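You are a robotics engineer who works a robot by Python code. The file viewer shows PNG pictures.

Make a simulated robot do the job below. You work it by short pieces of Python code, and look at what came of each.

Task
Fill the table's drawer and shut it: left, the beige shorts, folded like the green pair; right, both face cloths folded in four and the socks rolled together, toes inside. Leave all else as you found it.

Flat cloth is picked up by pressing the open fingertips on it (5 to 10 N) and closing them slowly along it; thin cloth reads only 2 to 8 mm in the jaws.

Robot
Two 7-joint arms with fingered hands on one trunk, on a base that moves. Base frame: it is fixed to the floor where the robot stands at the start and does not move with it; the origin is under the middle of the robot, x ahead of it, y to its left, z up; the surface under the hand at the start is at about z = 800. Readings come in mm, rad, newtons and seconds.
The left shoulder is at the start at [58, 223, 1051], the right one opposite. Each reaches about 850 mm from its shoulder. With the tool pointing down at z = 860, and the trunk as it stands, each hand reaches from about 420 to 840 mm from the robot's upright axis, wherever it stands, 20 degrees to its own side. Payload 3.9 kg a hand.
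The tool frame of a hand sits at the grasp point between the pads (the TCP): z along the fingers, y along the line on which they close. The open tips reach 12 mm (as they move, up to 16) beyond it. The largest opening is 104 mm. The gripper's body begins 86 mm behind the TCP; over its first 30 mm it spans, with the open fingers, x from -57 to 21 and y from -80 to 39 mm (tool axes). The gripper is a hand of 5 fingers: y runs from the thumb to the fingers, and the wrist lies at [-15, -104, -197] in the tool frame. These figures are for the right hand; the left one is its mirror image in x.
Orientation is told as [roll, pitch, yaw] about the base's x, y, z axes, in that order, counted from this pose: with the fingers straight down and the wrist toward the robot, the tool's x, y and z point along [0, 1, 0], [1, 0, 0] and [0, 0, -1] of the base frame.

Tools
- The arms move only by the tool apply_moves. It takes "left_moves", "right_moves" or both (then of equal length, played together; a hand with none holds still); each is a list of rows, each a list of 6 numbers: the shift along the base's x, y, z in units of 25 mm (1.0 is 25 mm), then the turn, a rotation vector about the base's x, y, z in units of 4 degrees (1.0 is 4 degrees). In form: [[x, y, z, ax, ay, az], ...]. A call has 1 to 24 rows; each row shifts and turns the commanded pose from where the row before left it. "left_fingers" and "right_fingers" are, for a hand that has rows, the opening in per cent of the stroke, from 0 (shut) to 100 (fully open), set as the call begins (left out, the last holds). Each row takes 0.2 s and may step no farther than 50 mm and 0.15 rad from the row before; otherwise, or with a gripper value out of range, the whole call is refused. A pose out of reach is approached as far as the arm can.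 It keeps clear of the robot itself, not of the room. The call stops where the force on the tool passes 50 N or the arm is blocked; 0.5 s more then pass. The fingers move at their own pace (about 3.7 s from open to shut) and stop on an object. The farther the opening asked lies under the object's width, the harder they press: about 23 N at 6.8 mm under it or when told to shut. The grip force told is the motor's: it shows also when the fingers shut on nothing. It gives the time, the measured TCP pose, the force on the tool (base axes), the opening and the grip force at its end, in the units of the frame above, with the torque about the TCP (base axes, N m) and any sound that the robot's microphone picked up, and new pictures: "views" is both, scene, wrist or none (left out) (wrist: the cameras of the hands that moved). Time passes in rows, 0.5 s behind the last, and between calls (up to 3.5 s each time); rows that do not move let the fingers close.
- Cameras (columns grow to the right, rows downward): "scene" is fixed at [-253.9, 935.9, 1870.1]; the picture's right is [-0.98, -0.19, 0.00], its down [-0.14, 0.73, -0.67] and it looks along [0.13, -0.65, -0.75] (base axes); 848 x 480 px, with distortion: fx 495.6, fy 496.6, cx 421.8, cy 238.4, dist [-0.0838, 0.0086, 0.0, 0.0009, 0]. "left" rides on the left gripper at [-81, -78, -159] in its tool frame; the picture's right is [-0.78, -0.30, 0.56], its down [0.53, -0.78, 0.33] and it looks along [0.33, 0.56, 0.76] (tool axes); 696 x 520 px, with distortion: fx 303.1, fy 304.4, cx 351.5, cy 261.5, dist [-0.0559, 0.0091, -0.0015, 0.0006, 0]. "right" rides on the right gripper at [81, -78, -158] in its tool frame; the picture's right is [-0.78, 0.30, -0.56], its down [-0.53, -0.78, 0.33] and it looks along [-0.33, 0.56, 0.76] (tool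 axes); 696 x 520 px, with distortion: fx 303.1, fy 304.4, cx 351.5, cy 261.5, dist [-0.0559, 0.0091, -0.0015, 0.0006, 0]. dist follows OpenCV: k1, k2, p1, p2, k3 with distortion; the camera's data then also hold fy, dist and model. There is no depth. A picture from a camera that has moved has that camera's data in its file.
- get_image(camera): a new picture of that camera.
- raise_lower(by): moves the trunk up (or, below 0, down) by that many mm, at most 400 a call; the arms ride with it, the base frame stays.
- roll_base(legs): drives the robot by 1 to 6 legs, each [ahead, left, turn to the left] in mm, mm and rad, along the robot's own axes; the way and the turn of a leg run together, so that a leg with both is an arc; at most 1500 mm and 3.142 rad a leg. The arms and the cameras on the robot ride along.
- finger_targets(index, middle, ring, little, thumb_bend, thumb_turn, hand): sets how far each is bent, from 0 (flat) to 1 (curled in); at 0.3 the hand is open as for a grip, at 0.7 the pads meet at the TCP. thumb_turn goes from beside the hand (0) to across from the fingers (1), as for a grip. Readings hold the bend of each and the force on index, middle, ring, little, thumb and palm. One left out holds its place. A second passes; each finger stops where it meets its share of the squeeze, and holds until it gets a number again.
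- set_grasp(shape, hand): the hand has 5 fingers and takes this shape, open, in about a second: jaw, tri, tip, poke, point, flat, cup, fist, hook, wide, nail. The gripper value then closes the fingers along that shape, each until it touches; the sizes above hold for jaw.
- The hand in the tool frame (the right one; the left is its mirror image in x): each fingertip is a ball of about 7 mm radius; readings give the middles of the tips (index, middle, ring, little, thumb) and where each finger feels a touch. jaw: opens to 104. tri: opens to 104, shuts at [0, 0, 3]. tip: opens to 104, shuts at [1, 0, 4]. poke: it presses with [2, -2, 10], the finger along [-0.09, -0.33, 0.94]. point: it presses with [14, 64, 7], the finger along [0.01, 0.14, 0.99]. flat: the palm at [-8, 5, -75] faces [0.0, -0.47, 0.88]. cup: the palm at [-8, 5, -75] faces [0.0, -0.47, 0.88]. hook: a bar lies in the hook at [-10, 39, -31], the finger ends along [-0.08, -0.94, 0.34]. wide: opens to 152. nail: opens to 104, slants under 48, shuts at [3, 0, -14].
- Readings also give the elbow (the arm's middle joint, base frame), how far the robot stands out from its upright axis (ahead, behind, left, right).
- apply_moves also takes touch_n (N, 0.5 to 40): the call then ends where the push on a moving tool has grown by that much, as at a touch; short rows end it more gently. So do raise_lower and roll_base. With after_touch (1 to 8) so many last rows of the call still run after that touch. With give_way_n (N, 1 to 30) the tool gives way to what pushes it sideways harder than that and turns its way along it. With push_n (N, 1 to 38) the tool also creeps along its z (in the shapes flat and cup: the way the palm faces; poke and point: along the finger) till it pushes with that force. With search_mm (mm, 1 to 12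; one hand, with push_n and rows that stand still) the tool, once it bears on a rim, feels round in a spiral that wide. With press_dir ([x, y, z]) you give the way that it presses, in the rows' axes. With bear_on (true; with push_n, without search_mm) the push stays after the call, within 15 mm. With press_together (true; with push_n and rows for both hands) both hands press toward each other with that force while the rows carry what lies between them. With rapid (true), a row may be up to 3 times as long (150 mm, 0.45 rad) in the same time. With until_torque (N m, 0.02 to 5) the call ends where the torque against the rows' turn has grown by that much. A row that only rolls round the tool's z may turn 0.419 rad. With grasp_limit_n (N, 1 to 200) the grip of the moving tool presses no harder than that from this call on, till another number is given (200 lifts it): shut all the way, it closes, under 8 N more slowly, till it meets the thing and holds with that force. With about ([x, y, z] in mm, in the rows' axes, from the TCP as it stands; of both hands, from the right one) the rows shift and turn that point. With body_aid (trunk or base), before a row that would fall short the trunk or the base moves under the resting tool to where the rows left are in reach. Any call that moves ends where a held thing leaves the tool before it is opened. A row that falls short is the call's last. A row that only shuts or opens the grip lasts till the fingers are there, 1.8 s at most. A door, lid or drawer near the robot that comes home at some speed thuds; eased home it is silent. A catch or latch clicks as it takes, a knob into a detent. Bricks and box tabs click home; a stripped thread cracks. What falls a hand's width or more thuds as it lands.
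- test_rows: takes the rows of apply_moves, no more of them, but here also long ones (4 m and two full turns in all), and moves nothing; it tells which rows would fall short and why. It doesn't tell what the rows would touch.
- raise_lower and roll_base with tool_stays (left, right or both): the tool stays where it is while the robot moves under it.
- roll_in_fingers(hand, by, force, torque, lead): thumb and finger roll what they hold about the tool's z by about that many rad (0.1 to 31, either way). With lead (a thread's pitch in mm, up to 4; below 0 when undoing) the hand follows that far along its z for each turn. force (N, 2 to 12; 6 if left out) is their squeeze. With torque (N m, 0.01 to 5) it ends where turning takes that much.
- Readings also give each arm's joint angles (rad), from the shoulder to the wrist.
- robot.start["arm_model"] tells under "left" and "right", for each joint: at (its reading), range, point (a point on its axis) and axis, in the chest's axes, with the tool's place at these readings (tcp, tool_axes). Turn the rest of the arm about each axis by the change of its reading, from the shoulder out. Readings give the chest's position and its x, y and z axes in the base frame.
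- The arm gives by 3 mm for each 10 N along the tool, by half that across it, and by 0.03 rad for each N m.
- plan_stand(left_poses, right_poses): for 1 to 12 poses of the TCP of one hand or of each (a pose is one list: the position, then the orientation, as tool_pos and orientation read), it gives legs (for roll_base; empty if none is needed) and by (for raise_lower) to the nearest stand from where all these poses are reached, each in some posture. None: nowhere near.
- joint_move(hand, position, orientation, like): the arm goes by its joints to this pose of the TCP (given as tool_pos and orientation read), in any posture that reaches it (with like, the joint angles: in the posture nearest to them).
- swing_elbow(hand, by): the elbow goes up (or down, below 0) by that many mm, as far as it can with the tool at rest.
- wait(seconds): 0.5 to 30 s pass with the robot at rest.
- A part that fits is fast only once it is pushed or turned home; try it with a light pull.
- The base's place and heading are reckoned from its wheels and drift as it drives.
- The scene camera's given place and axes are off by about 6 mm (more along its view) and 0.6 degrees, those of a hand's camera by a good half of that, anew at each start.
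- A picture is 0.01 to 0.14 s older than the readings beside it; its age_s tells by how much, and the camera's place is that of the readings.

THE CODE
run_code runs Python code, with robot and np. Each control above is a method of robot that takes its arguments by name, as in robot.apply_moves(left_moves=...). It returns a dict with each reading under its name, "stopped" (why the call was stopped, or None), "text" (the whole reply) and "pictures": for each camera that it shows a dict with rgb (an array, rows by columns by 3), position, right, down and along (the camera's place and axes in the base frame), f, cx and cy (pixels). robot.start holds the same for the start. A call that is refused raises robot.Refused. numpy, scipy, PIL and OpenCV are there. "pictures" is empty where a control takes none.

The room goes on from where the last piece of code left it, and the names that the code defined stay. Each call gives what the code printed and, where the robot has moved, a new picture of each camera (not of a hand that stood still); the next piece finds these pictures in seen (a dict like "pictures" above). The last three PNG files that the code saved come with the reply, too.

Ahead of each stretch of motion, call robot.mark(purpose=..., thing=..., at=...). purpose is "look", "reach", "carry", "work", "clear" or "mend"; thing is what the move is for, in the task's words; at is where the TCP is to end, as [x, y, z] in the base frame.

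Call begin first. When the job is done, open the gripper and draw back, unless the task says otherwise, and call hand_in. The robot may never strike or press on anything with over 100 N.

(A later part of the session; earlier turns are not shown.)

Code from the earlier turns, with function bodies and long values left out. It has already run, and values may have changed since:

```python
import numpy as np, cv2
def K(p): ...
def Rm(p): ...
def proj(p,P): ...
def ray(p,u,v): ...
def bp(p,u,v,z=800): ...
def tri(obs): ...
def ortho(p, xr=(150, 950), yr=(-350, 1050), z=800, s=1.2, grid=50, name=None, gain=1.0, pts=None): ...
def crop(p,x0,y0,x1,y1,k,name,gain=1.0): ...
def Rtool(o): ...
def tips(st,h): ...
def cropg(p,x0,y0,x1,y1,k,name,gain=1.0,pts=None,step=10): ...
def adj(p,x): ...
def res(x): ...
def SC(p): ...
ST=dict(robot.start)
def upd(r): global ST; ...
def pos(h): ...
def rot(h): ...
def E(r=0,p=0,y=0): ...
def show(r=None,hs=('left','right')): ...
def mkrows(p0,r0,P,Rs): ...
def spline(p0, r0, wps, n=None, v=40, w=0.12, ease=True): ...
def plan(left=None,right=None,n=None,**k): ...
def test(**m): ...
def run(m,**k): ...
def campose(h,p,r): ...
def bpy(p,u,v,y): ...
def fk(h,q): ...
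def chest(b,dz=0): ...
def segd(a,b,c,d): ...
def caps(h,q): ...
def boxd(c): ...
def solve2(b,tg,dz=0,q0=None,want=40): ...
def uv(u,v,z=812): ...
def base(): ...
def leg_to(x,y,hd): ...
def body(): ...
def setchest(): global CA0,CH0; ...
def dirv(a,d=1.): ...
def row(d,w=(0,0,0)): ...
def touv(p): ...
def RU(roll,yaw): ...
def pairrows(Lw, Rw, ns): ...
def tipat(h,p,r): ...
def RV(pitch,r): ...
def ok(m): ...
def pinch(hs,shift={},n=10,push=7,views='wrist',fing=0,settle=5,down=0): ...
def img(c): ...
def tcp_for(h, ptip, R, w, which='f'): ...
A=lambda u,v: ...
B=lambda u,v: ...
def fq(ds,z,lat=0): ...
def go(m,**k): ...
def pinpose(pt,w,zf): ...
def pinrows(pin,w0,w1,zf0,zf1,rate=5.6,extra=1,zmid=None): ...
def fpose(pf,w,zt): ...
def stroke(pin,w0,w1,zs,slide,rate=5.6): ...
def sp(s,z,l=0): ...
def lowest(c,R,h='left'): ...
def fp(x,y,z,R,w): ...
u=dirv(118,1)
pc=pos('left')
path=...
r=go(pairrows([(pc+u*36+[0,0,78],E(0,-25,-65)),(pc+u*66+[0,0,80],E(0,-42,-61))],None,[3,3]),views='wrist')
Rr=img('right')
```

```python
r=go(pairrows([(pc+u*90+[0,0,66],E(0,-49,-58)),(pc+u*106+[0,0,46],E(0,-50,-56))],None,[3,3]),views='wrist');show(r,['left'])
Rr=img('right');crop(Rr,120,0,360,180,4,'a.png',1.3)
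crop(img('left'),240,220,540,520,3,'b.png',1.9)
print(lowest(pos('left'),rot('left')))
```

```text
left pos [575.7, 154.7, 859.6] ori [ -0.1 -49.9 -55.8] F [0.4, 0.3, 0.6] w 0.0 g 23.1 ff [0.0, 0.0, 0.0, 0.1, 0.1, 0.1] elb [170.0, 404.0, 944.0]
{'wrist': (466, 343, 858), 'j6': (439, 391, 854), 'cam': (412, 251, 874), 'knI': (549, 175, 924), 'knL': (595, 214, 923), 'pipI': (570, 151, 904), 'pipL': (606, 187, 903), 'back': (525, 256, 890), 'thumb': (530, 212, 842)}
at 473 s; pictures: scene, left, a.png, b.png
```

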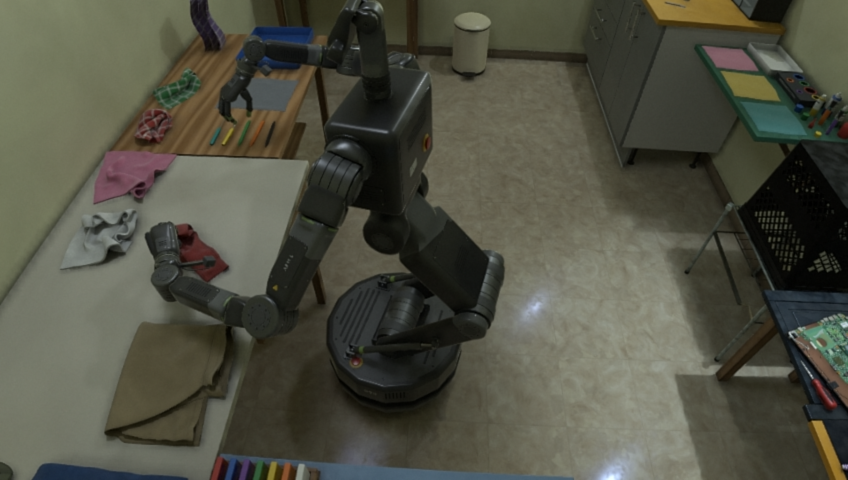

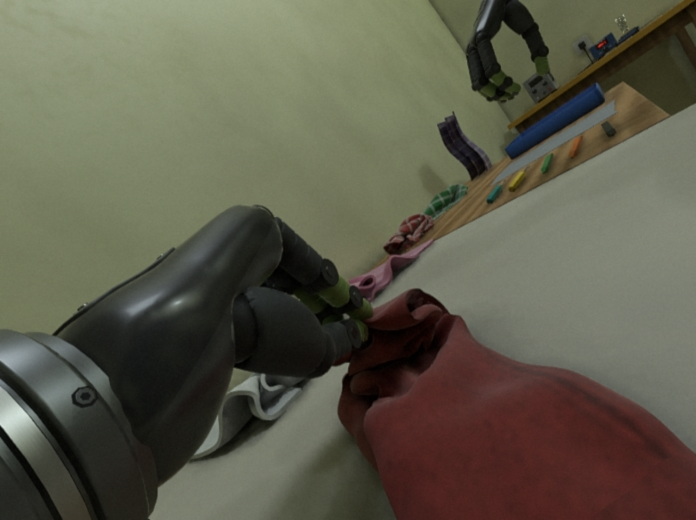

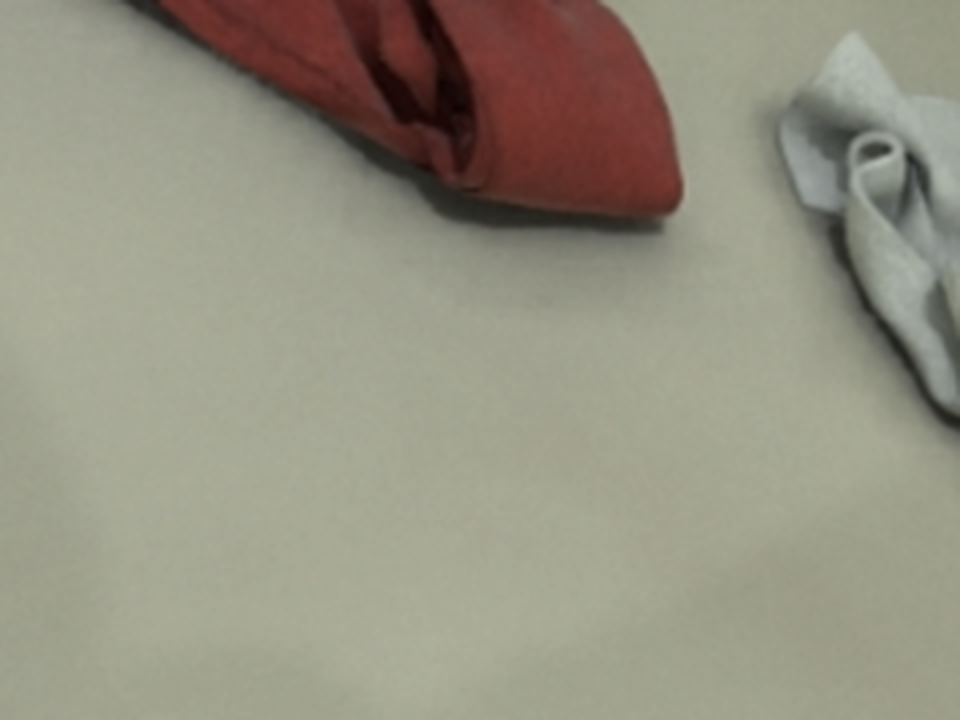

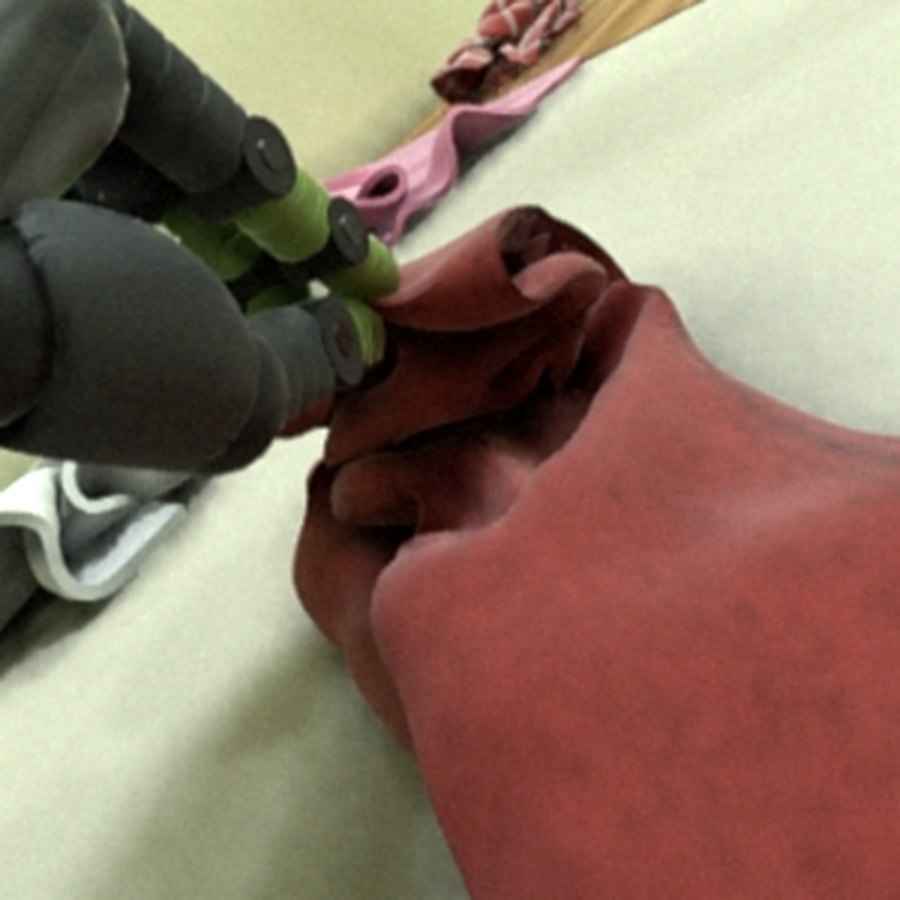

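```python
pe=pc+u*108+[0,0,25]
r=go(pairrows([(pe,E(0,-32,-56))],None,[4]),views='wrist');show(r,['left'])
crop(img('left'),240,220,540,520,3,'b.png',1.9)
YA=-56
tp=tips(ST,'left');pf=tp[:3].mean(0);print(tp.round())
Rr=img('right');crop(Rr,120,0,360,180,4,'a.png',1.3)
```

```text
left pos [574.2, 156.2, 839.3] ori [  0.2 -32.  -56.1] F [0.5, 0.6, 0.9] w 0.0 g 23.3 ff [0.0, 0.1, 0.1, 0.0, 0.1, 0.0] elb [198.0, 433.0, 998.0]
[[572. 148. 838.]
 [581. 166. 837.]
 [596. 171. 838.]
 [607. 184. 851.]
 [573. 160. 833.]]
at 474 s; pictures: scene, left, b.png, a.png
```

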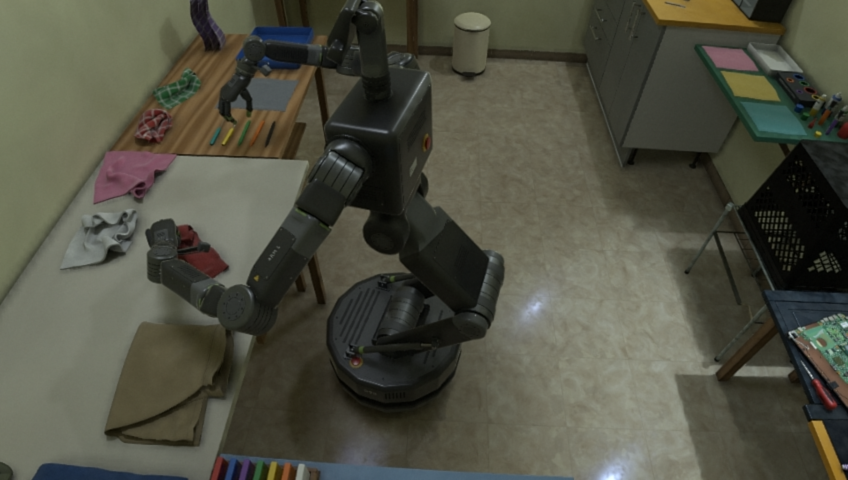

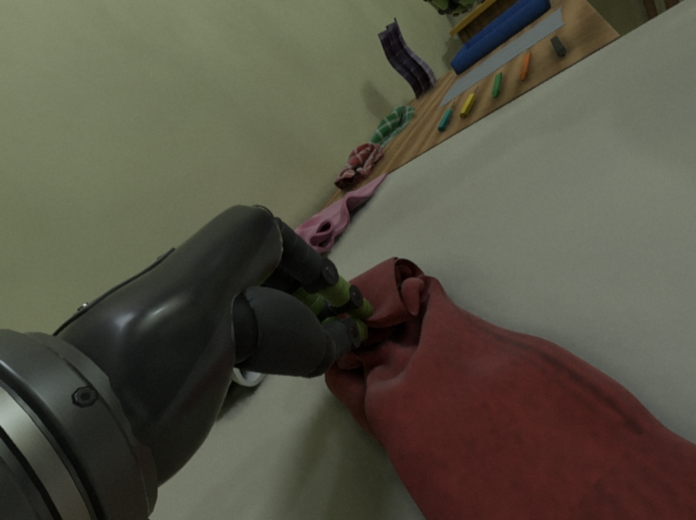

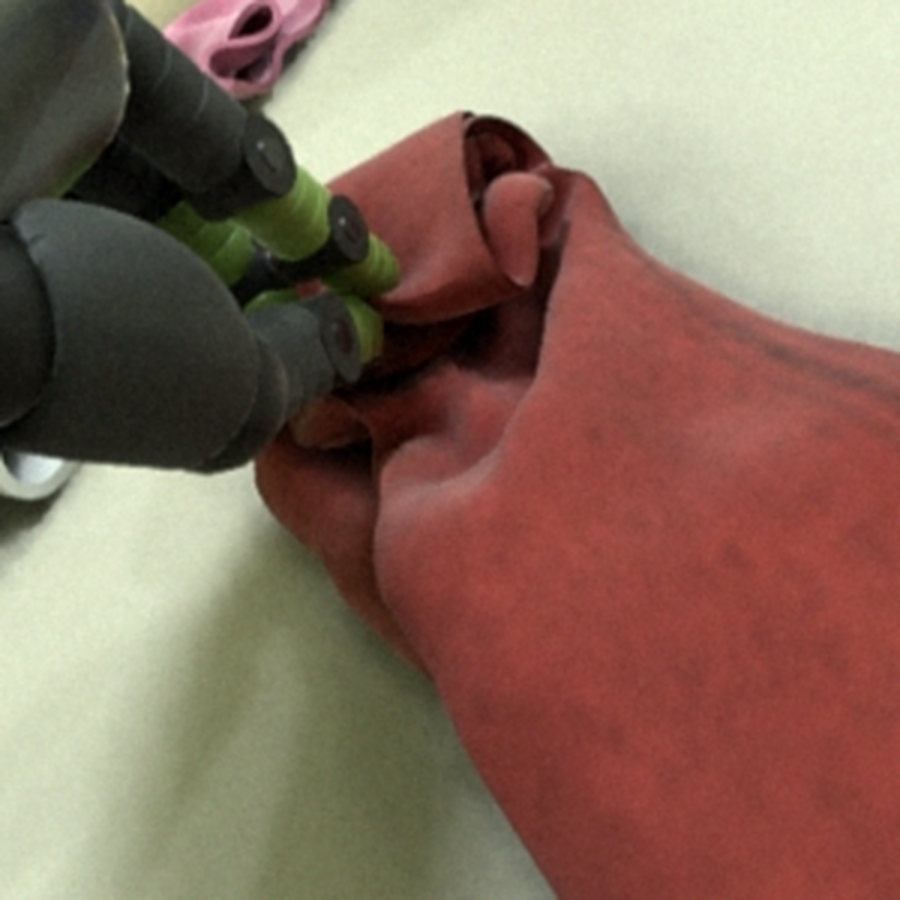

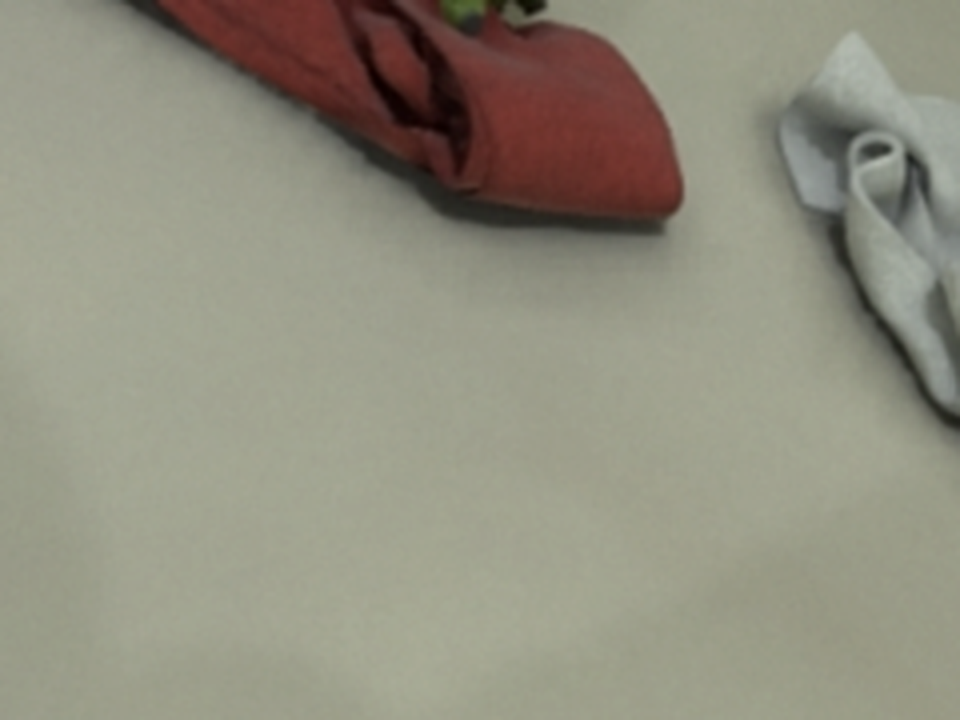

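```python
pf=pos('left')+Rtool(rot('left').as_euler('xyz'))@np.array([0,5,3.5])
W=[]
for w,zt,dz in [(3,835,0),(9,838,0),(15,841,1),(21,845,3)]:
    W.append(fpose(pf+[0,0,dz],w,zt))
p5=W[-1][0]+[8,-12,45]
W.append((p5,E(0,10,-56)))
for p,R in W: print(p.round(),R.as_euler('xyz',degrees=True).round())
robot.mark(purpose='clear',thing='socks',at=[float(a) for a in p5])
m=pairrows(W,None,[3,2,2,1,4])
r=go(m,left_fingers=35,views='wrist');show(r,['left'])
L=img('left');Rr=img('right');crop(Rr,100,0,340,180,4,'a.png',1.3)
ortho(L,(380,720),(20,320),820,2.8,name='b.png',gain=1.6)
```

```text
[573. 159. 840.] [  0. -14. -56.]
[571. 161. 842.] [  0.  -4. -56.]
[570. 163. 844.] [ -0.   1. -56.]
[568. 165. 847.] [  0.   4. -56.]
[576. 153. 892.] [  0.  10. -56.]
left pos [576.8, 152.9, 892.3] ori [  0.3  10.  -56. ] F [0.2, 0.3, 0.4] w 36.0 g 0.1 ff [0.0, 0.0, 0.1, 0.1, 0.1, 0.1] elb [301.0, 392.0, 1082.0]
at 477 s; pictures: scene, left, a.png, b.png
```

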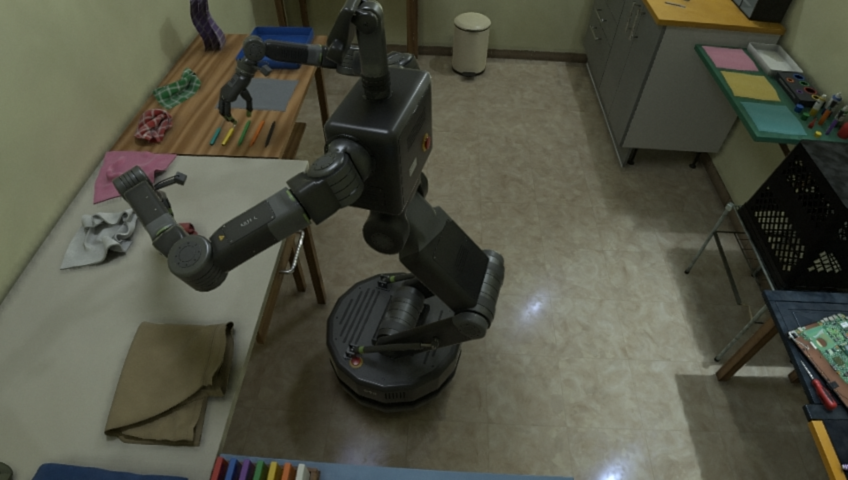

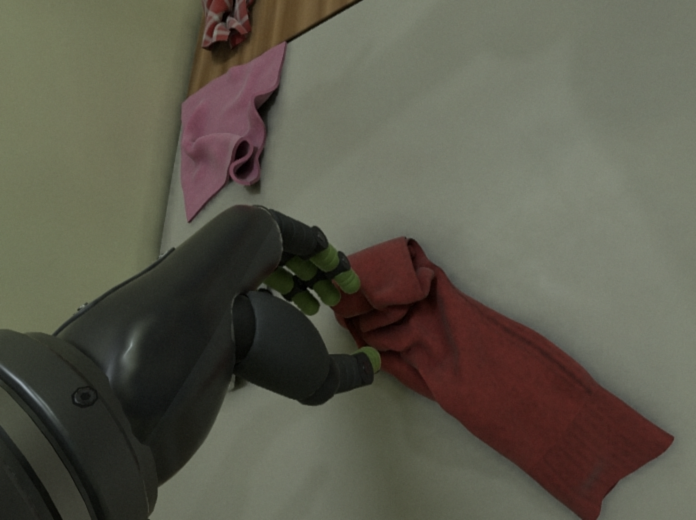

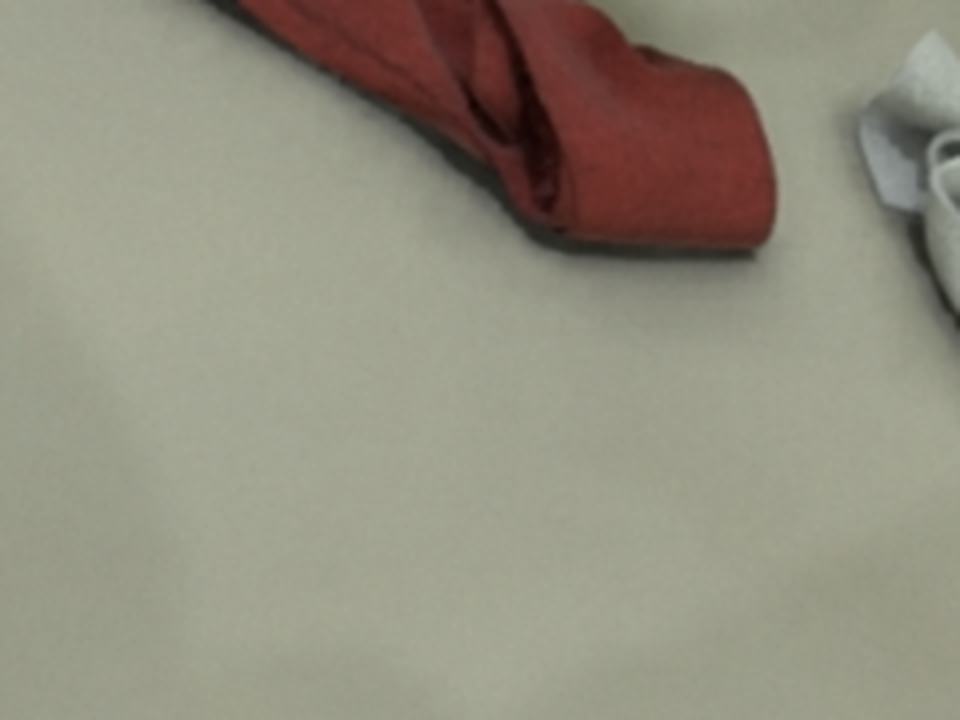

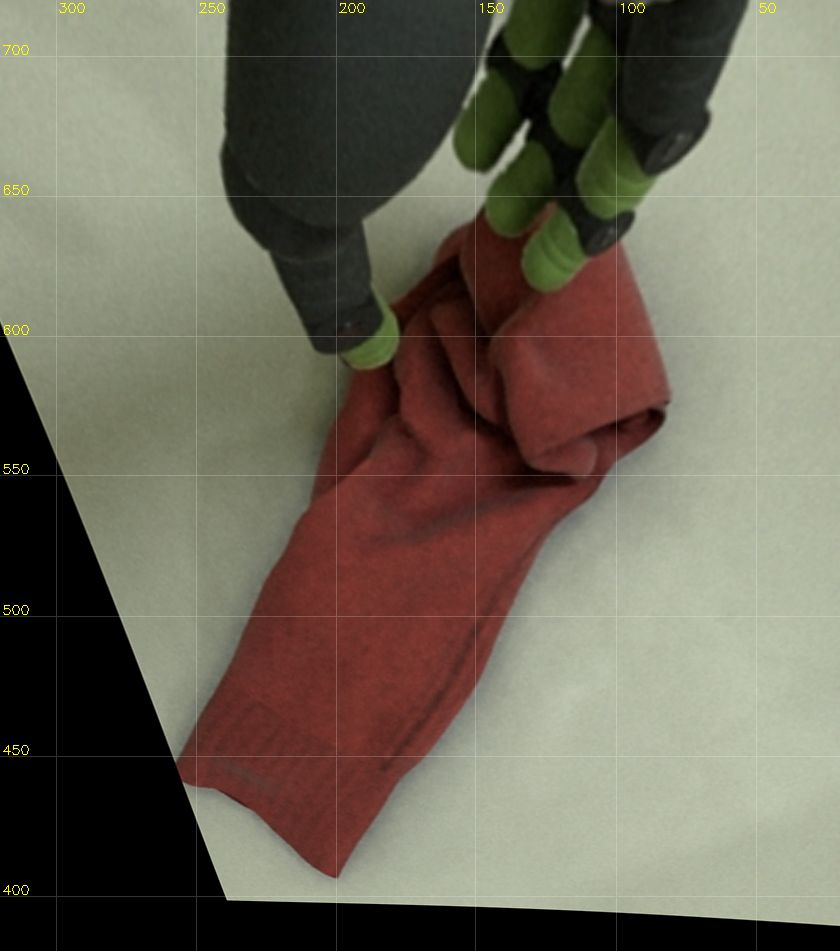

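```python
crop(L,320,210,480,370,6,'a.png',1.8)
# back edge bottom corners seen by the right camera
for uv in [(100+555/4,235/4),(100+760/4,245/4)]:
    print(bp(Rr,*uv,805).round(),bp(Rr,*uv,815).round())
for uv in [(100+560/4,140/4),(100+730/4,75/4),(100+610/4,15/4)]:
    print(bp(Rr,*uv,825).round(),bp(Rr,*uv,835).round())
print(tri([(L,408,238),(Rr,100+560/4,185/4)]))
ortho(Rr,(480,720),(20,260),830,3.5,name='b.png',gain=1.5)
ortho(L,(480,720),(20,260),830,3.5,name='c.png',gain=1.7)
```

```text
[578.  80. 805.] [574.  67. 815.]
[661. 108. 805.] [653.  94. 815.]
[578.  98. 825.] [572.  84. 835.]
[653. 168. 825.] [645. 151. 835.]
[608. 174. 825.] [601. 156. 835.]
(array([574.59653082,  82.34479203, 820.83454806]), [1.3934257630100277, 1.3934257630102547])
at 477 s; pictures: a.png, b.png, c.png
```

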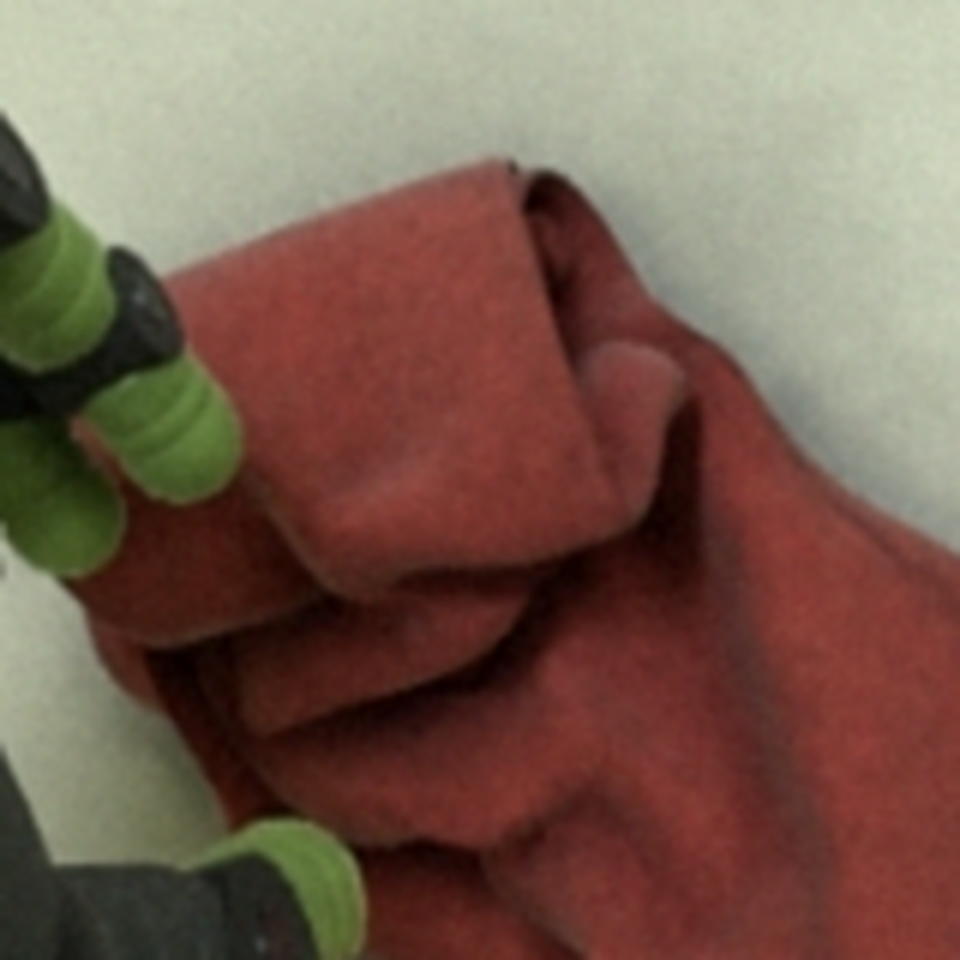

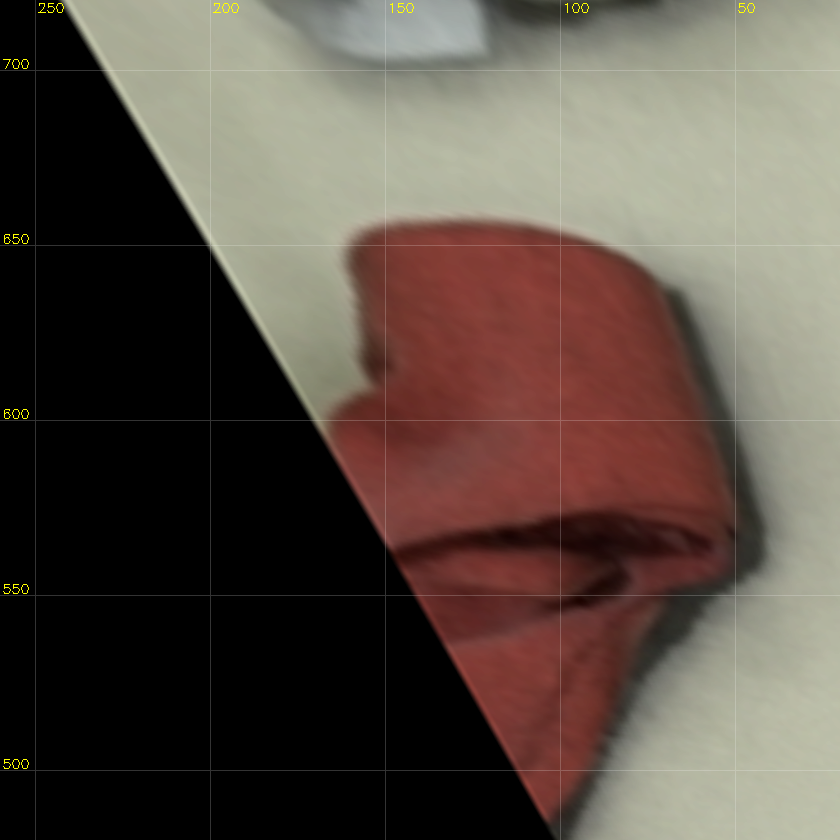

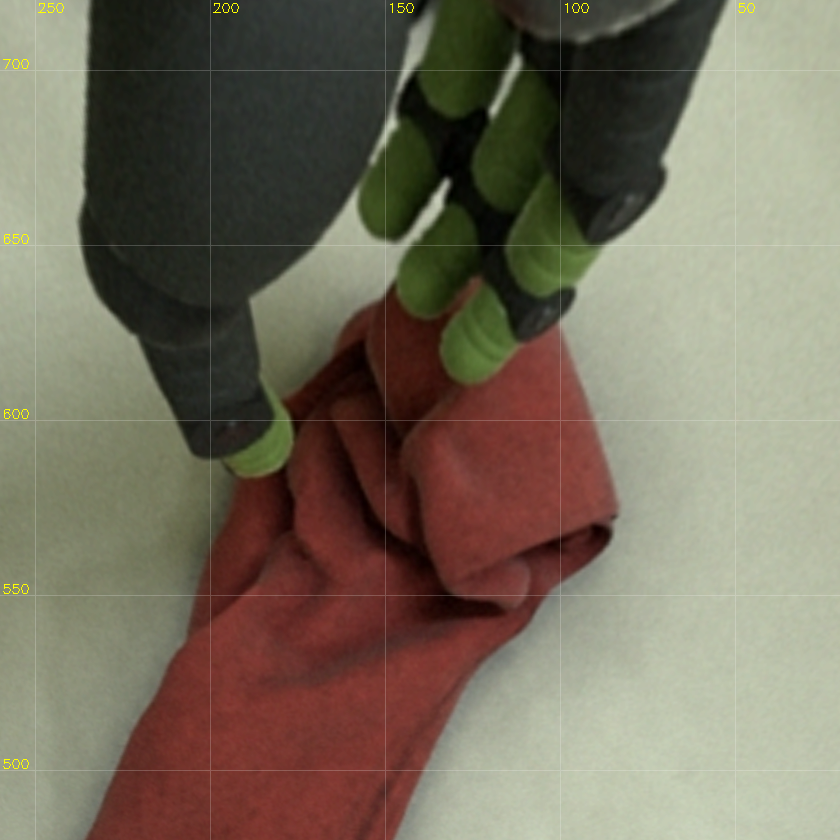

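```python
YA=-68
pt=np.array([602,114,819.0])
pg,Rg=pinpose(pt,36,808.5)
print(pg.round(1),Rg.as_euler('xyz',degrees=True).round(1))
u=dirv(136,1)
pc=pg+dirv(112,15);pc[2]=814
path=[(pc+u*12+[0,0,48],E(0,-3,-63)),(pc+u*40+[0,0,80],E(0,-22,-50)),(pc+u*75+[0,0,84],E(0,-38,-38)),(pc+u*105+[0,0,68],E(0,-44,-32)),(pc+u*122+[0,0,50],E(0,-44,-30)),(pc+u*124+[0,0,32],E(0,-30,-30))]
m=pairrows([(pg+[0,0,35],Rg),(pg,Rg),(pc,Rg)]+path,None,[3,2,1,3,3,3,2,2,2])
t=robot.test_rows(**m)['text'];print(t[:600])
print(lowest(*path[-2]))
if 'fall short' not in t:
    robot.mark(purpose='reach',thing='socks',at=[float(a) for a in pg])
    r=go(pairrows([(pg+[0,0,35],Rg),(pg+[0,0,3],Rg)],None,[4,4]),views='wrist');show(r,['left'])
    print(tips(ST,'left').round())
    Rr=img('right');crop(Rr,120,0,360,180,4,'a.png',1.3)
    crop(img('left'),240,220,540,520,3,'b.png',1.9)
```

```text
[611.8  89.7 817.3] [ -0.   11.3 -68. ]
every row is in reach
left fingertips at the last pose, as now bent (base frame): [[535.0, 172.0, 856.0], [543.0, 187.0, 856.0], [549.0, 202.0, 859.0], [554.0, 218.0, 870.0], [498.0, 200.0, 830.0]]
{'wrist': (342, 307, 885), 'j6': (298, 338, 887), 'cam': (333, 201, 896), 'knI': (493, 191, 931), 'knL': (517, 246, 931), 'pipI': (520, 180, 908), 'pipL': (536, 228, 908), 'back': (435, 253, 905), 'thumb': (452, 220, 854)}
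left pos [611.2, 89.4, 820.7] ori [ -0.1  11.2 -68. ] F [0.1, 0.5, 2.2] w 36.1 g 0.0 ff [0.0, 0.0, 0.1, 0.1, 0.0, 0.1] elb [341.0, 314.0, 1054.0]
[[615.  64. 813.]
 [631.  71. 812.]
 [645.  76. 816.]
 [662.  78. 826.]
 [602. 113. 823.]]
at 479 s; pictures: scene, left, a.png, b.png
```

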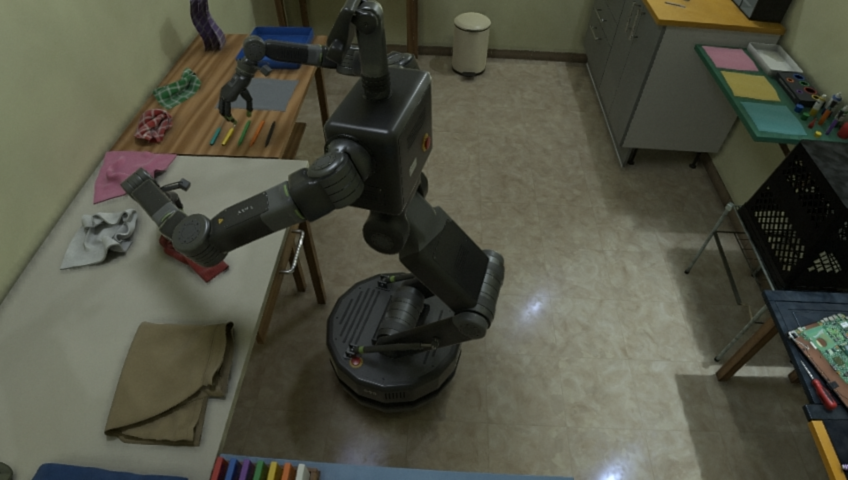

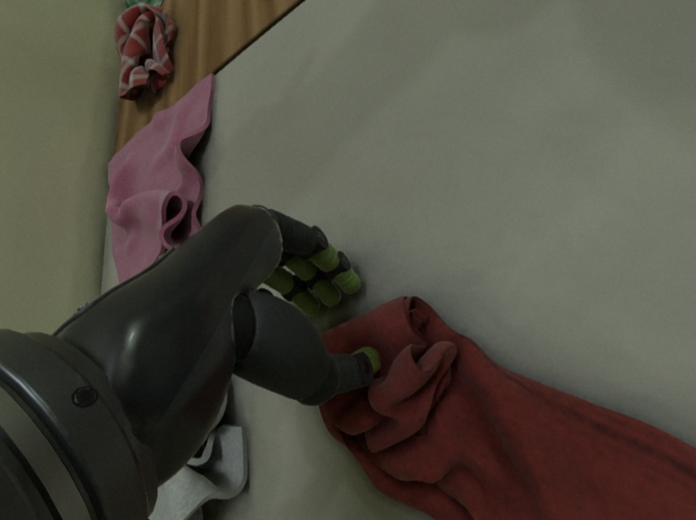

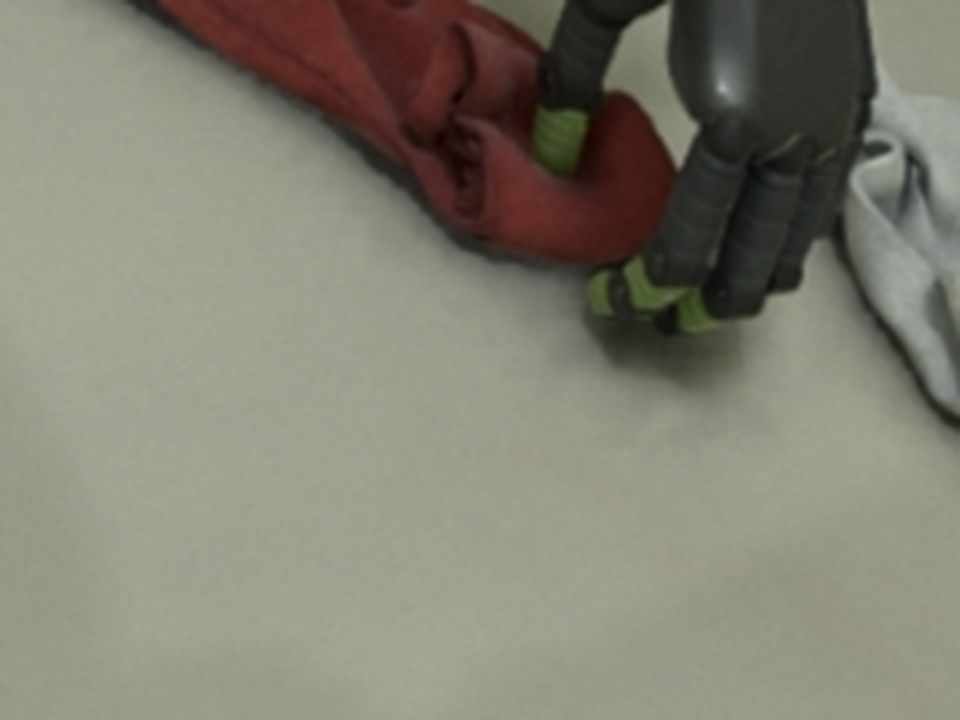

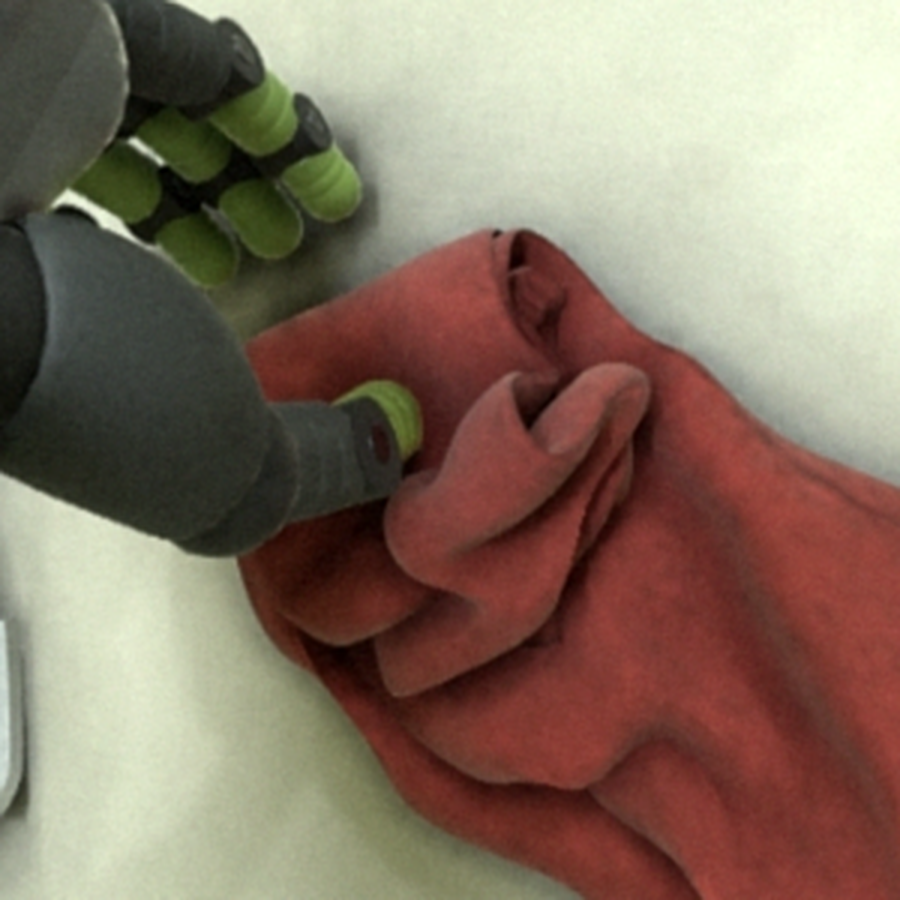

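```python
robot.mark(purpose='work',thing='socks',at=[float(a) for a in path[-1][0]])
r=pinch(['left'],shift={'left':dirv(112,15)},n=6,push=5,settle=4)
print(tips(ST,'left').round())
pc=pos('left');pc[2]=814
r=go(pairrows([(pc+u*3+[0,0,26],E(0,6,-67)),(pc+u*14+[0,0,52],E(0,-5,-62))],None,[2,2]),views='wrist');show(r,['left'])
Rr=img('right');crop(Rr,120,0,360,180,4,'a.png',1.3)
crop(img('left'),240,220,540,520,3,'b.png',1.9)
```

```text
left pos [610.9, 89.4, 817.6] ori [ -0.1  11.2 -68. ] F [0.3, 0.4, 3.3] w 38.6 g 0.0 ff [0.0, 0.0, 0.0, 0.0, 0.0, 0.1] elb [341.0, 313.0, 1052.0]
left pos [605.7, 102.5, 819.5] ori [  0.   11.1 -68. ] F [0.5, -0.5, 5.3] w 0.0 g 23.3 ff [0.1, 0.0, 0.0, 0.0, 0.1, 0.1] elb [335.0, 325.0, 1052.0]
[[600.  98. 815.]
 [617. 106. 815.]
 [631. 113. 820.]
 [647. 114. 831.]
 [602. 113. 819.]]
left pos [595.8, 113.9, 863.2] ori [ -0.1  -5.  -61.8] F [0.3, 0.3, 0.5] w 0.0 g 23.4 ff [0.1, 0.0, 0.0, 0.1, 0.1, 0.0] elb [292.0, 386.0, 1047.0]
at 484 s; pictures: scene, left, a.png, b.png
```

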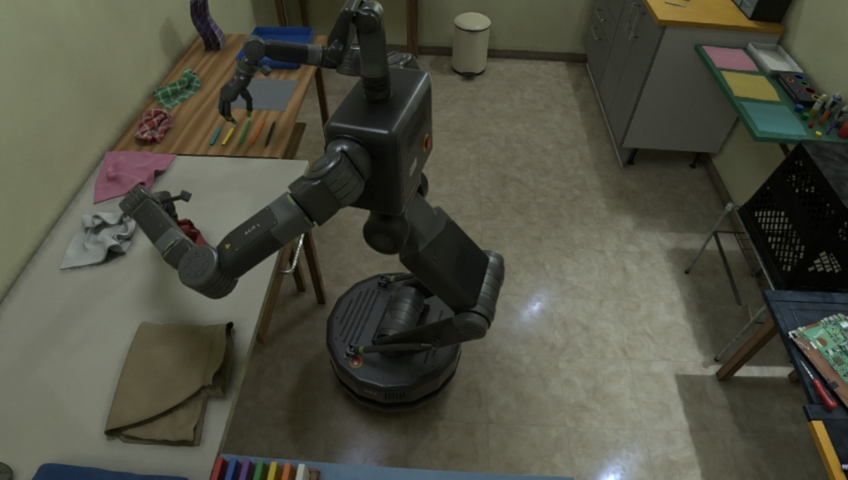

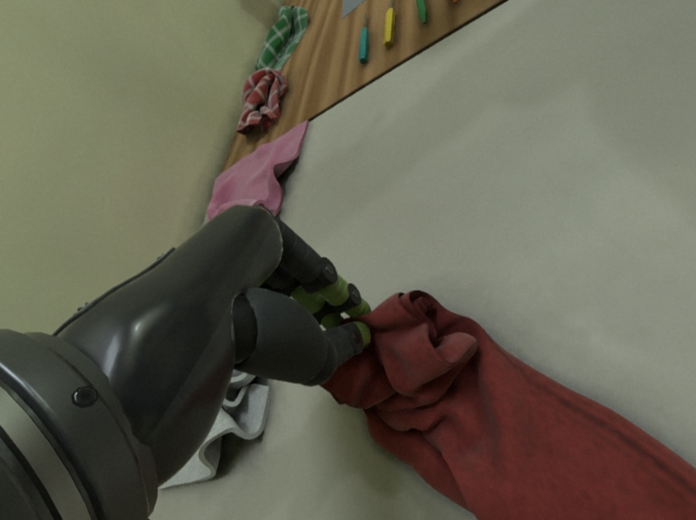

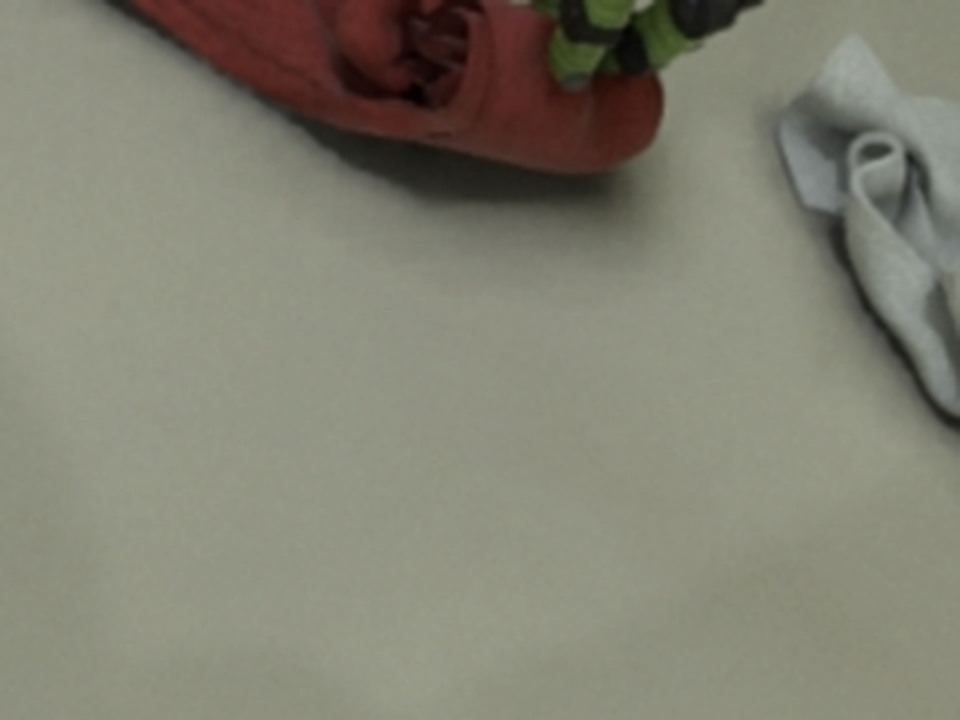

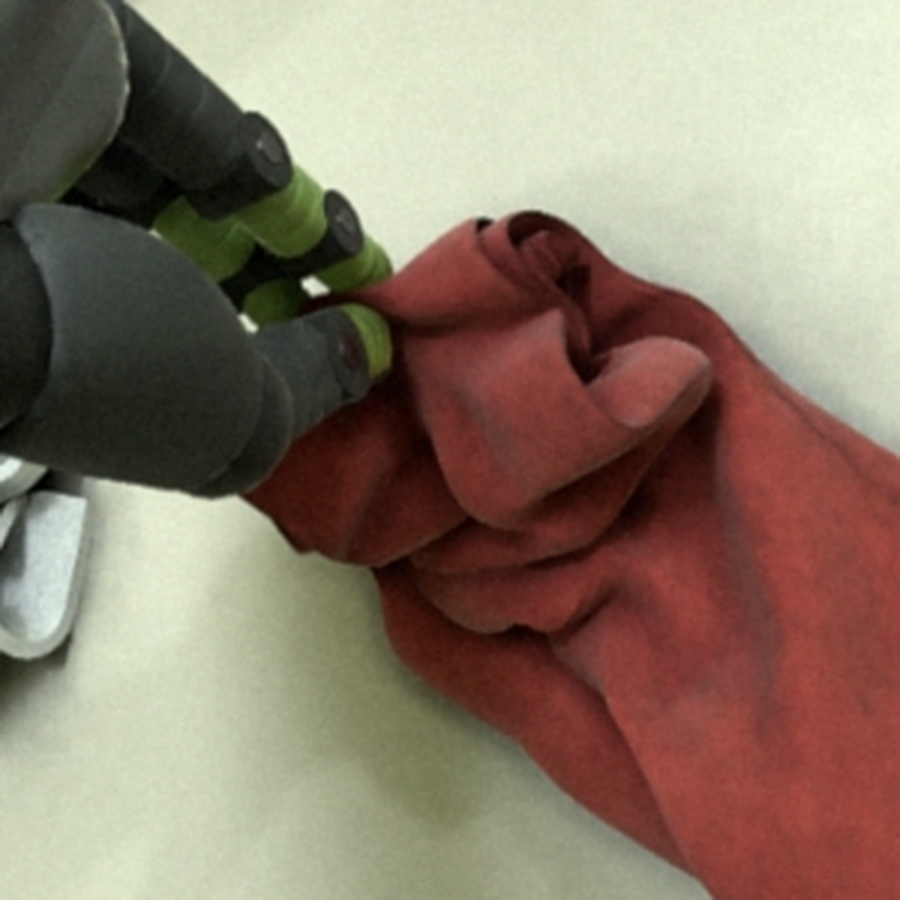

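```python
r=go(pairrows([(pc+u*42+[0,0,84],E(0,-26,-50)),(pc+u*78+[0,0,86],E(0,-44,-38))],None,[4,3]),views='wrist');show(r,['left'])
Rr=img('right');crop(Rr,80,0,320,180,4,'a.png',1.3)
crop(img('left'),280,220,696,520,2.4,'b.png',1.9)
```

```text
left pos [549.4, 156.2, 899.8] ori [ -0.1 -43.8 -38.3] F [0.4, 0.5, 0.1] w 0.0 g 22.6 ff [0.0, 0.0, 0.0, 0.1, 0.0, 0.0] elb [166.0, 479.0, 1066.0]
at 487 s; pictures: scene, left, a.png, b.png
```

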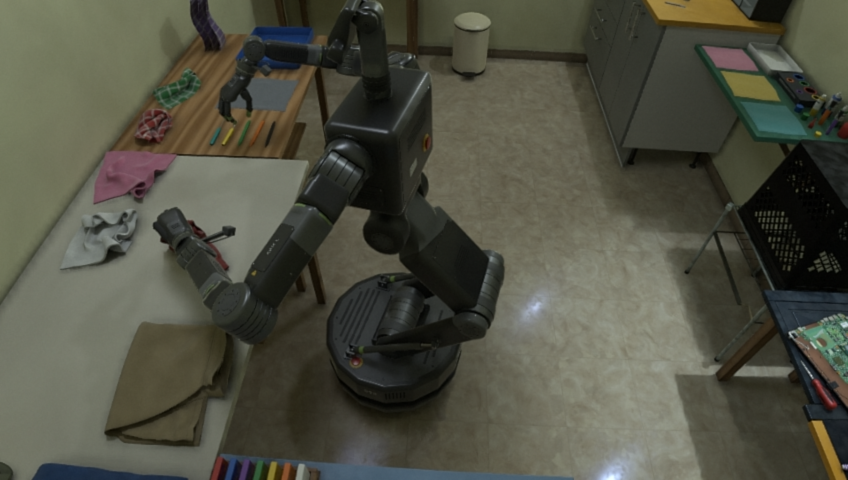

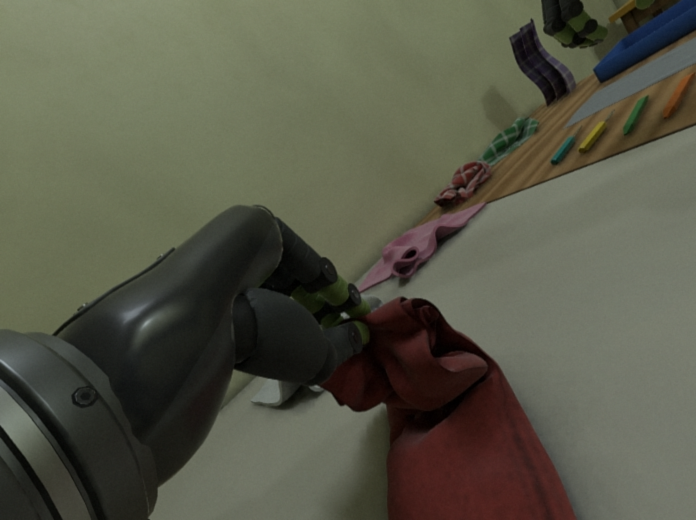

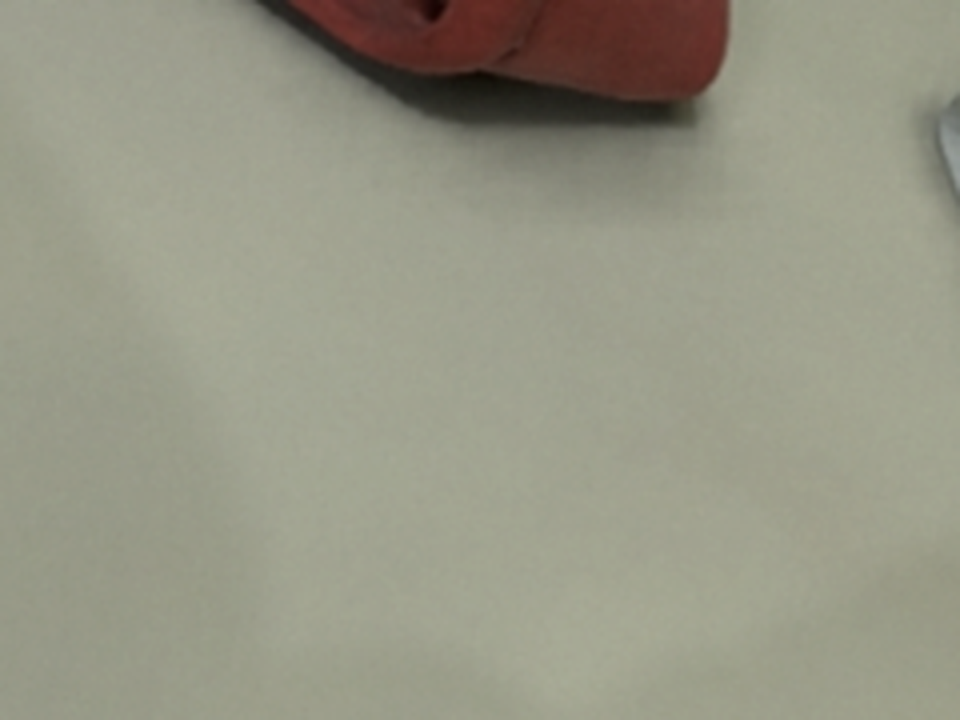

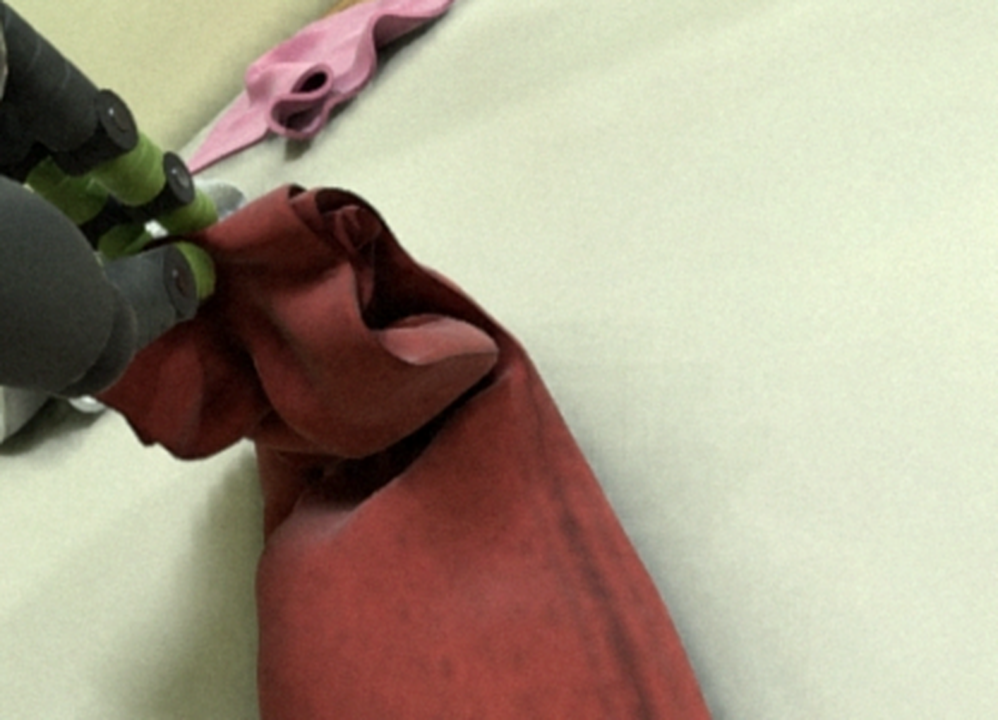

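```python
r=go(pairrows([(pc+u*106+[0,0,70],E(0,-50,-33)),(pc+u*124+[0,0,50],E(0,-50,-31))],None,[3,3]),views='wrist');show(r,['left'])
Rr=img('right');crop(Rr,80,0,320,180,4,'a.png',1.3)
crop(img('left'),280,220,696,520,2.4,'b.png',1.9)
S=SC(img('scene'));crop(S,130,190,270,310,7,'c.png',1.5)
```

```text
left pos [515.9, 189.4, 863.9] ori [ -0.1 -50.2 -31. ] F [0.2, 0.3, 0.5] w 0.0 g 23.3 ff [0.0, 0.1, 0.0, 0.0, 0.0, 0.0] elb [142.0, 487.0, 1067.0]
at 488 s; pictures: scene, left, a.png, b.png, c.png
```

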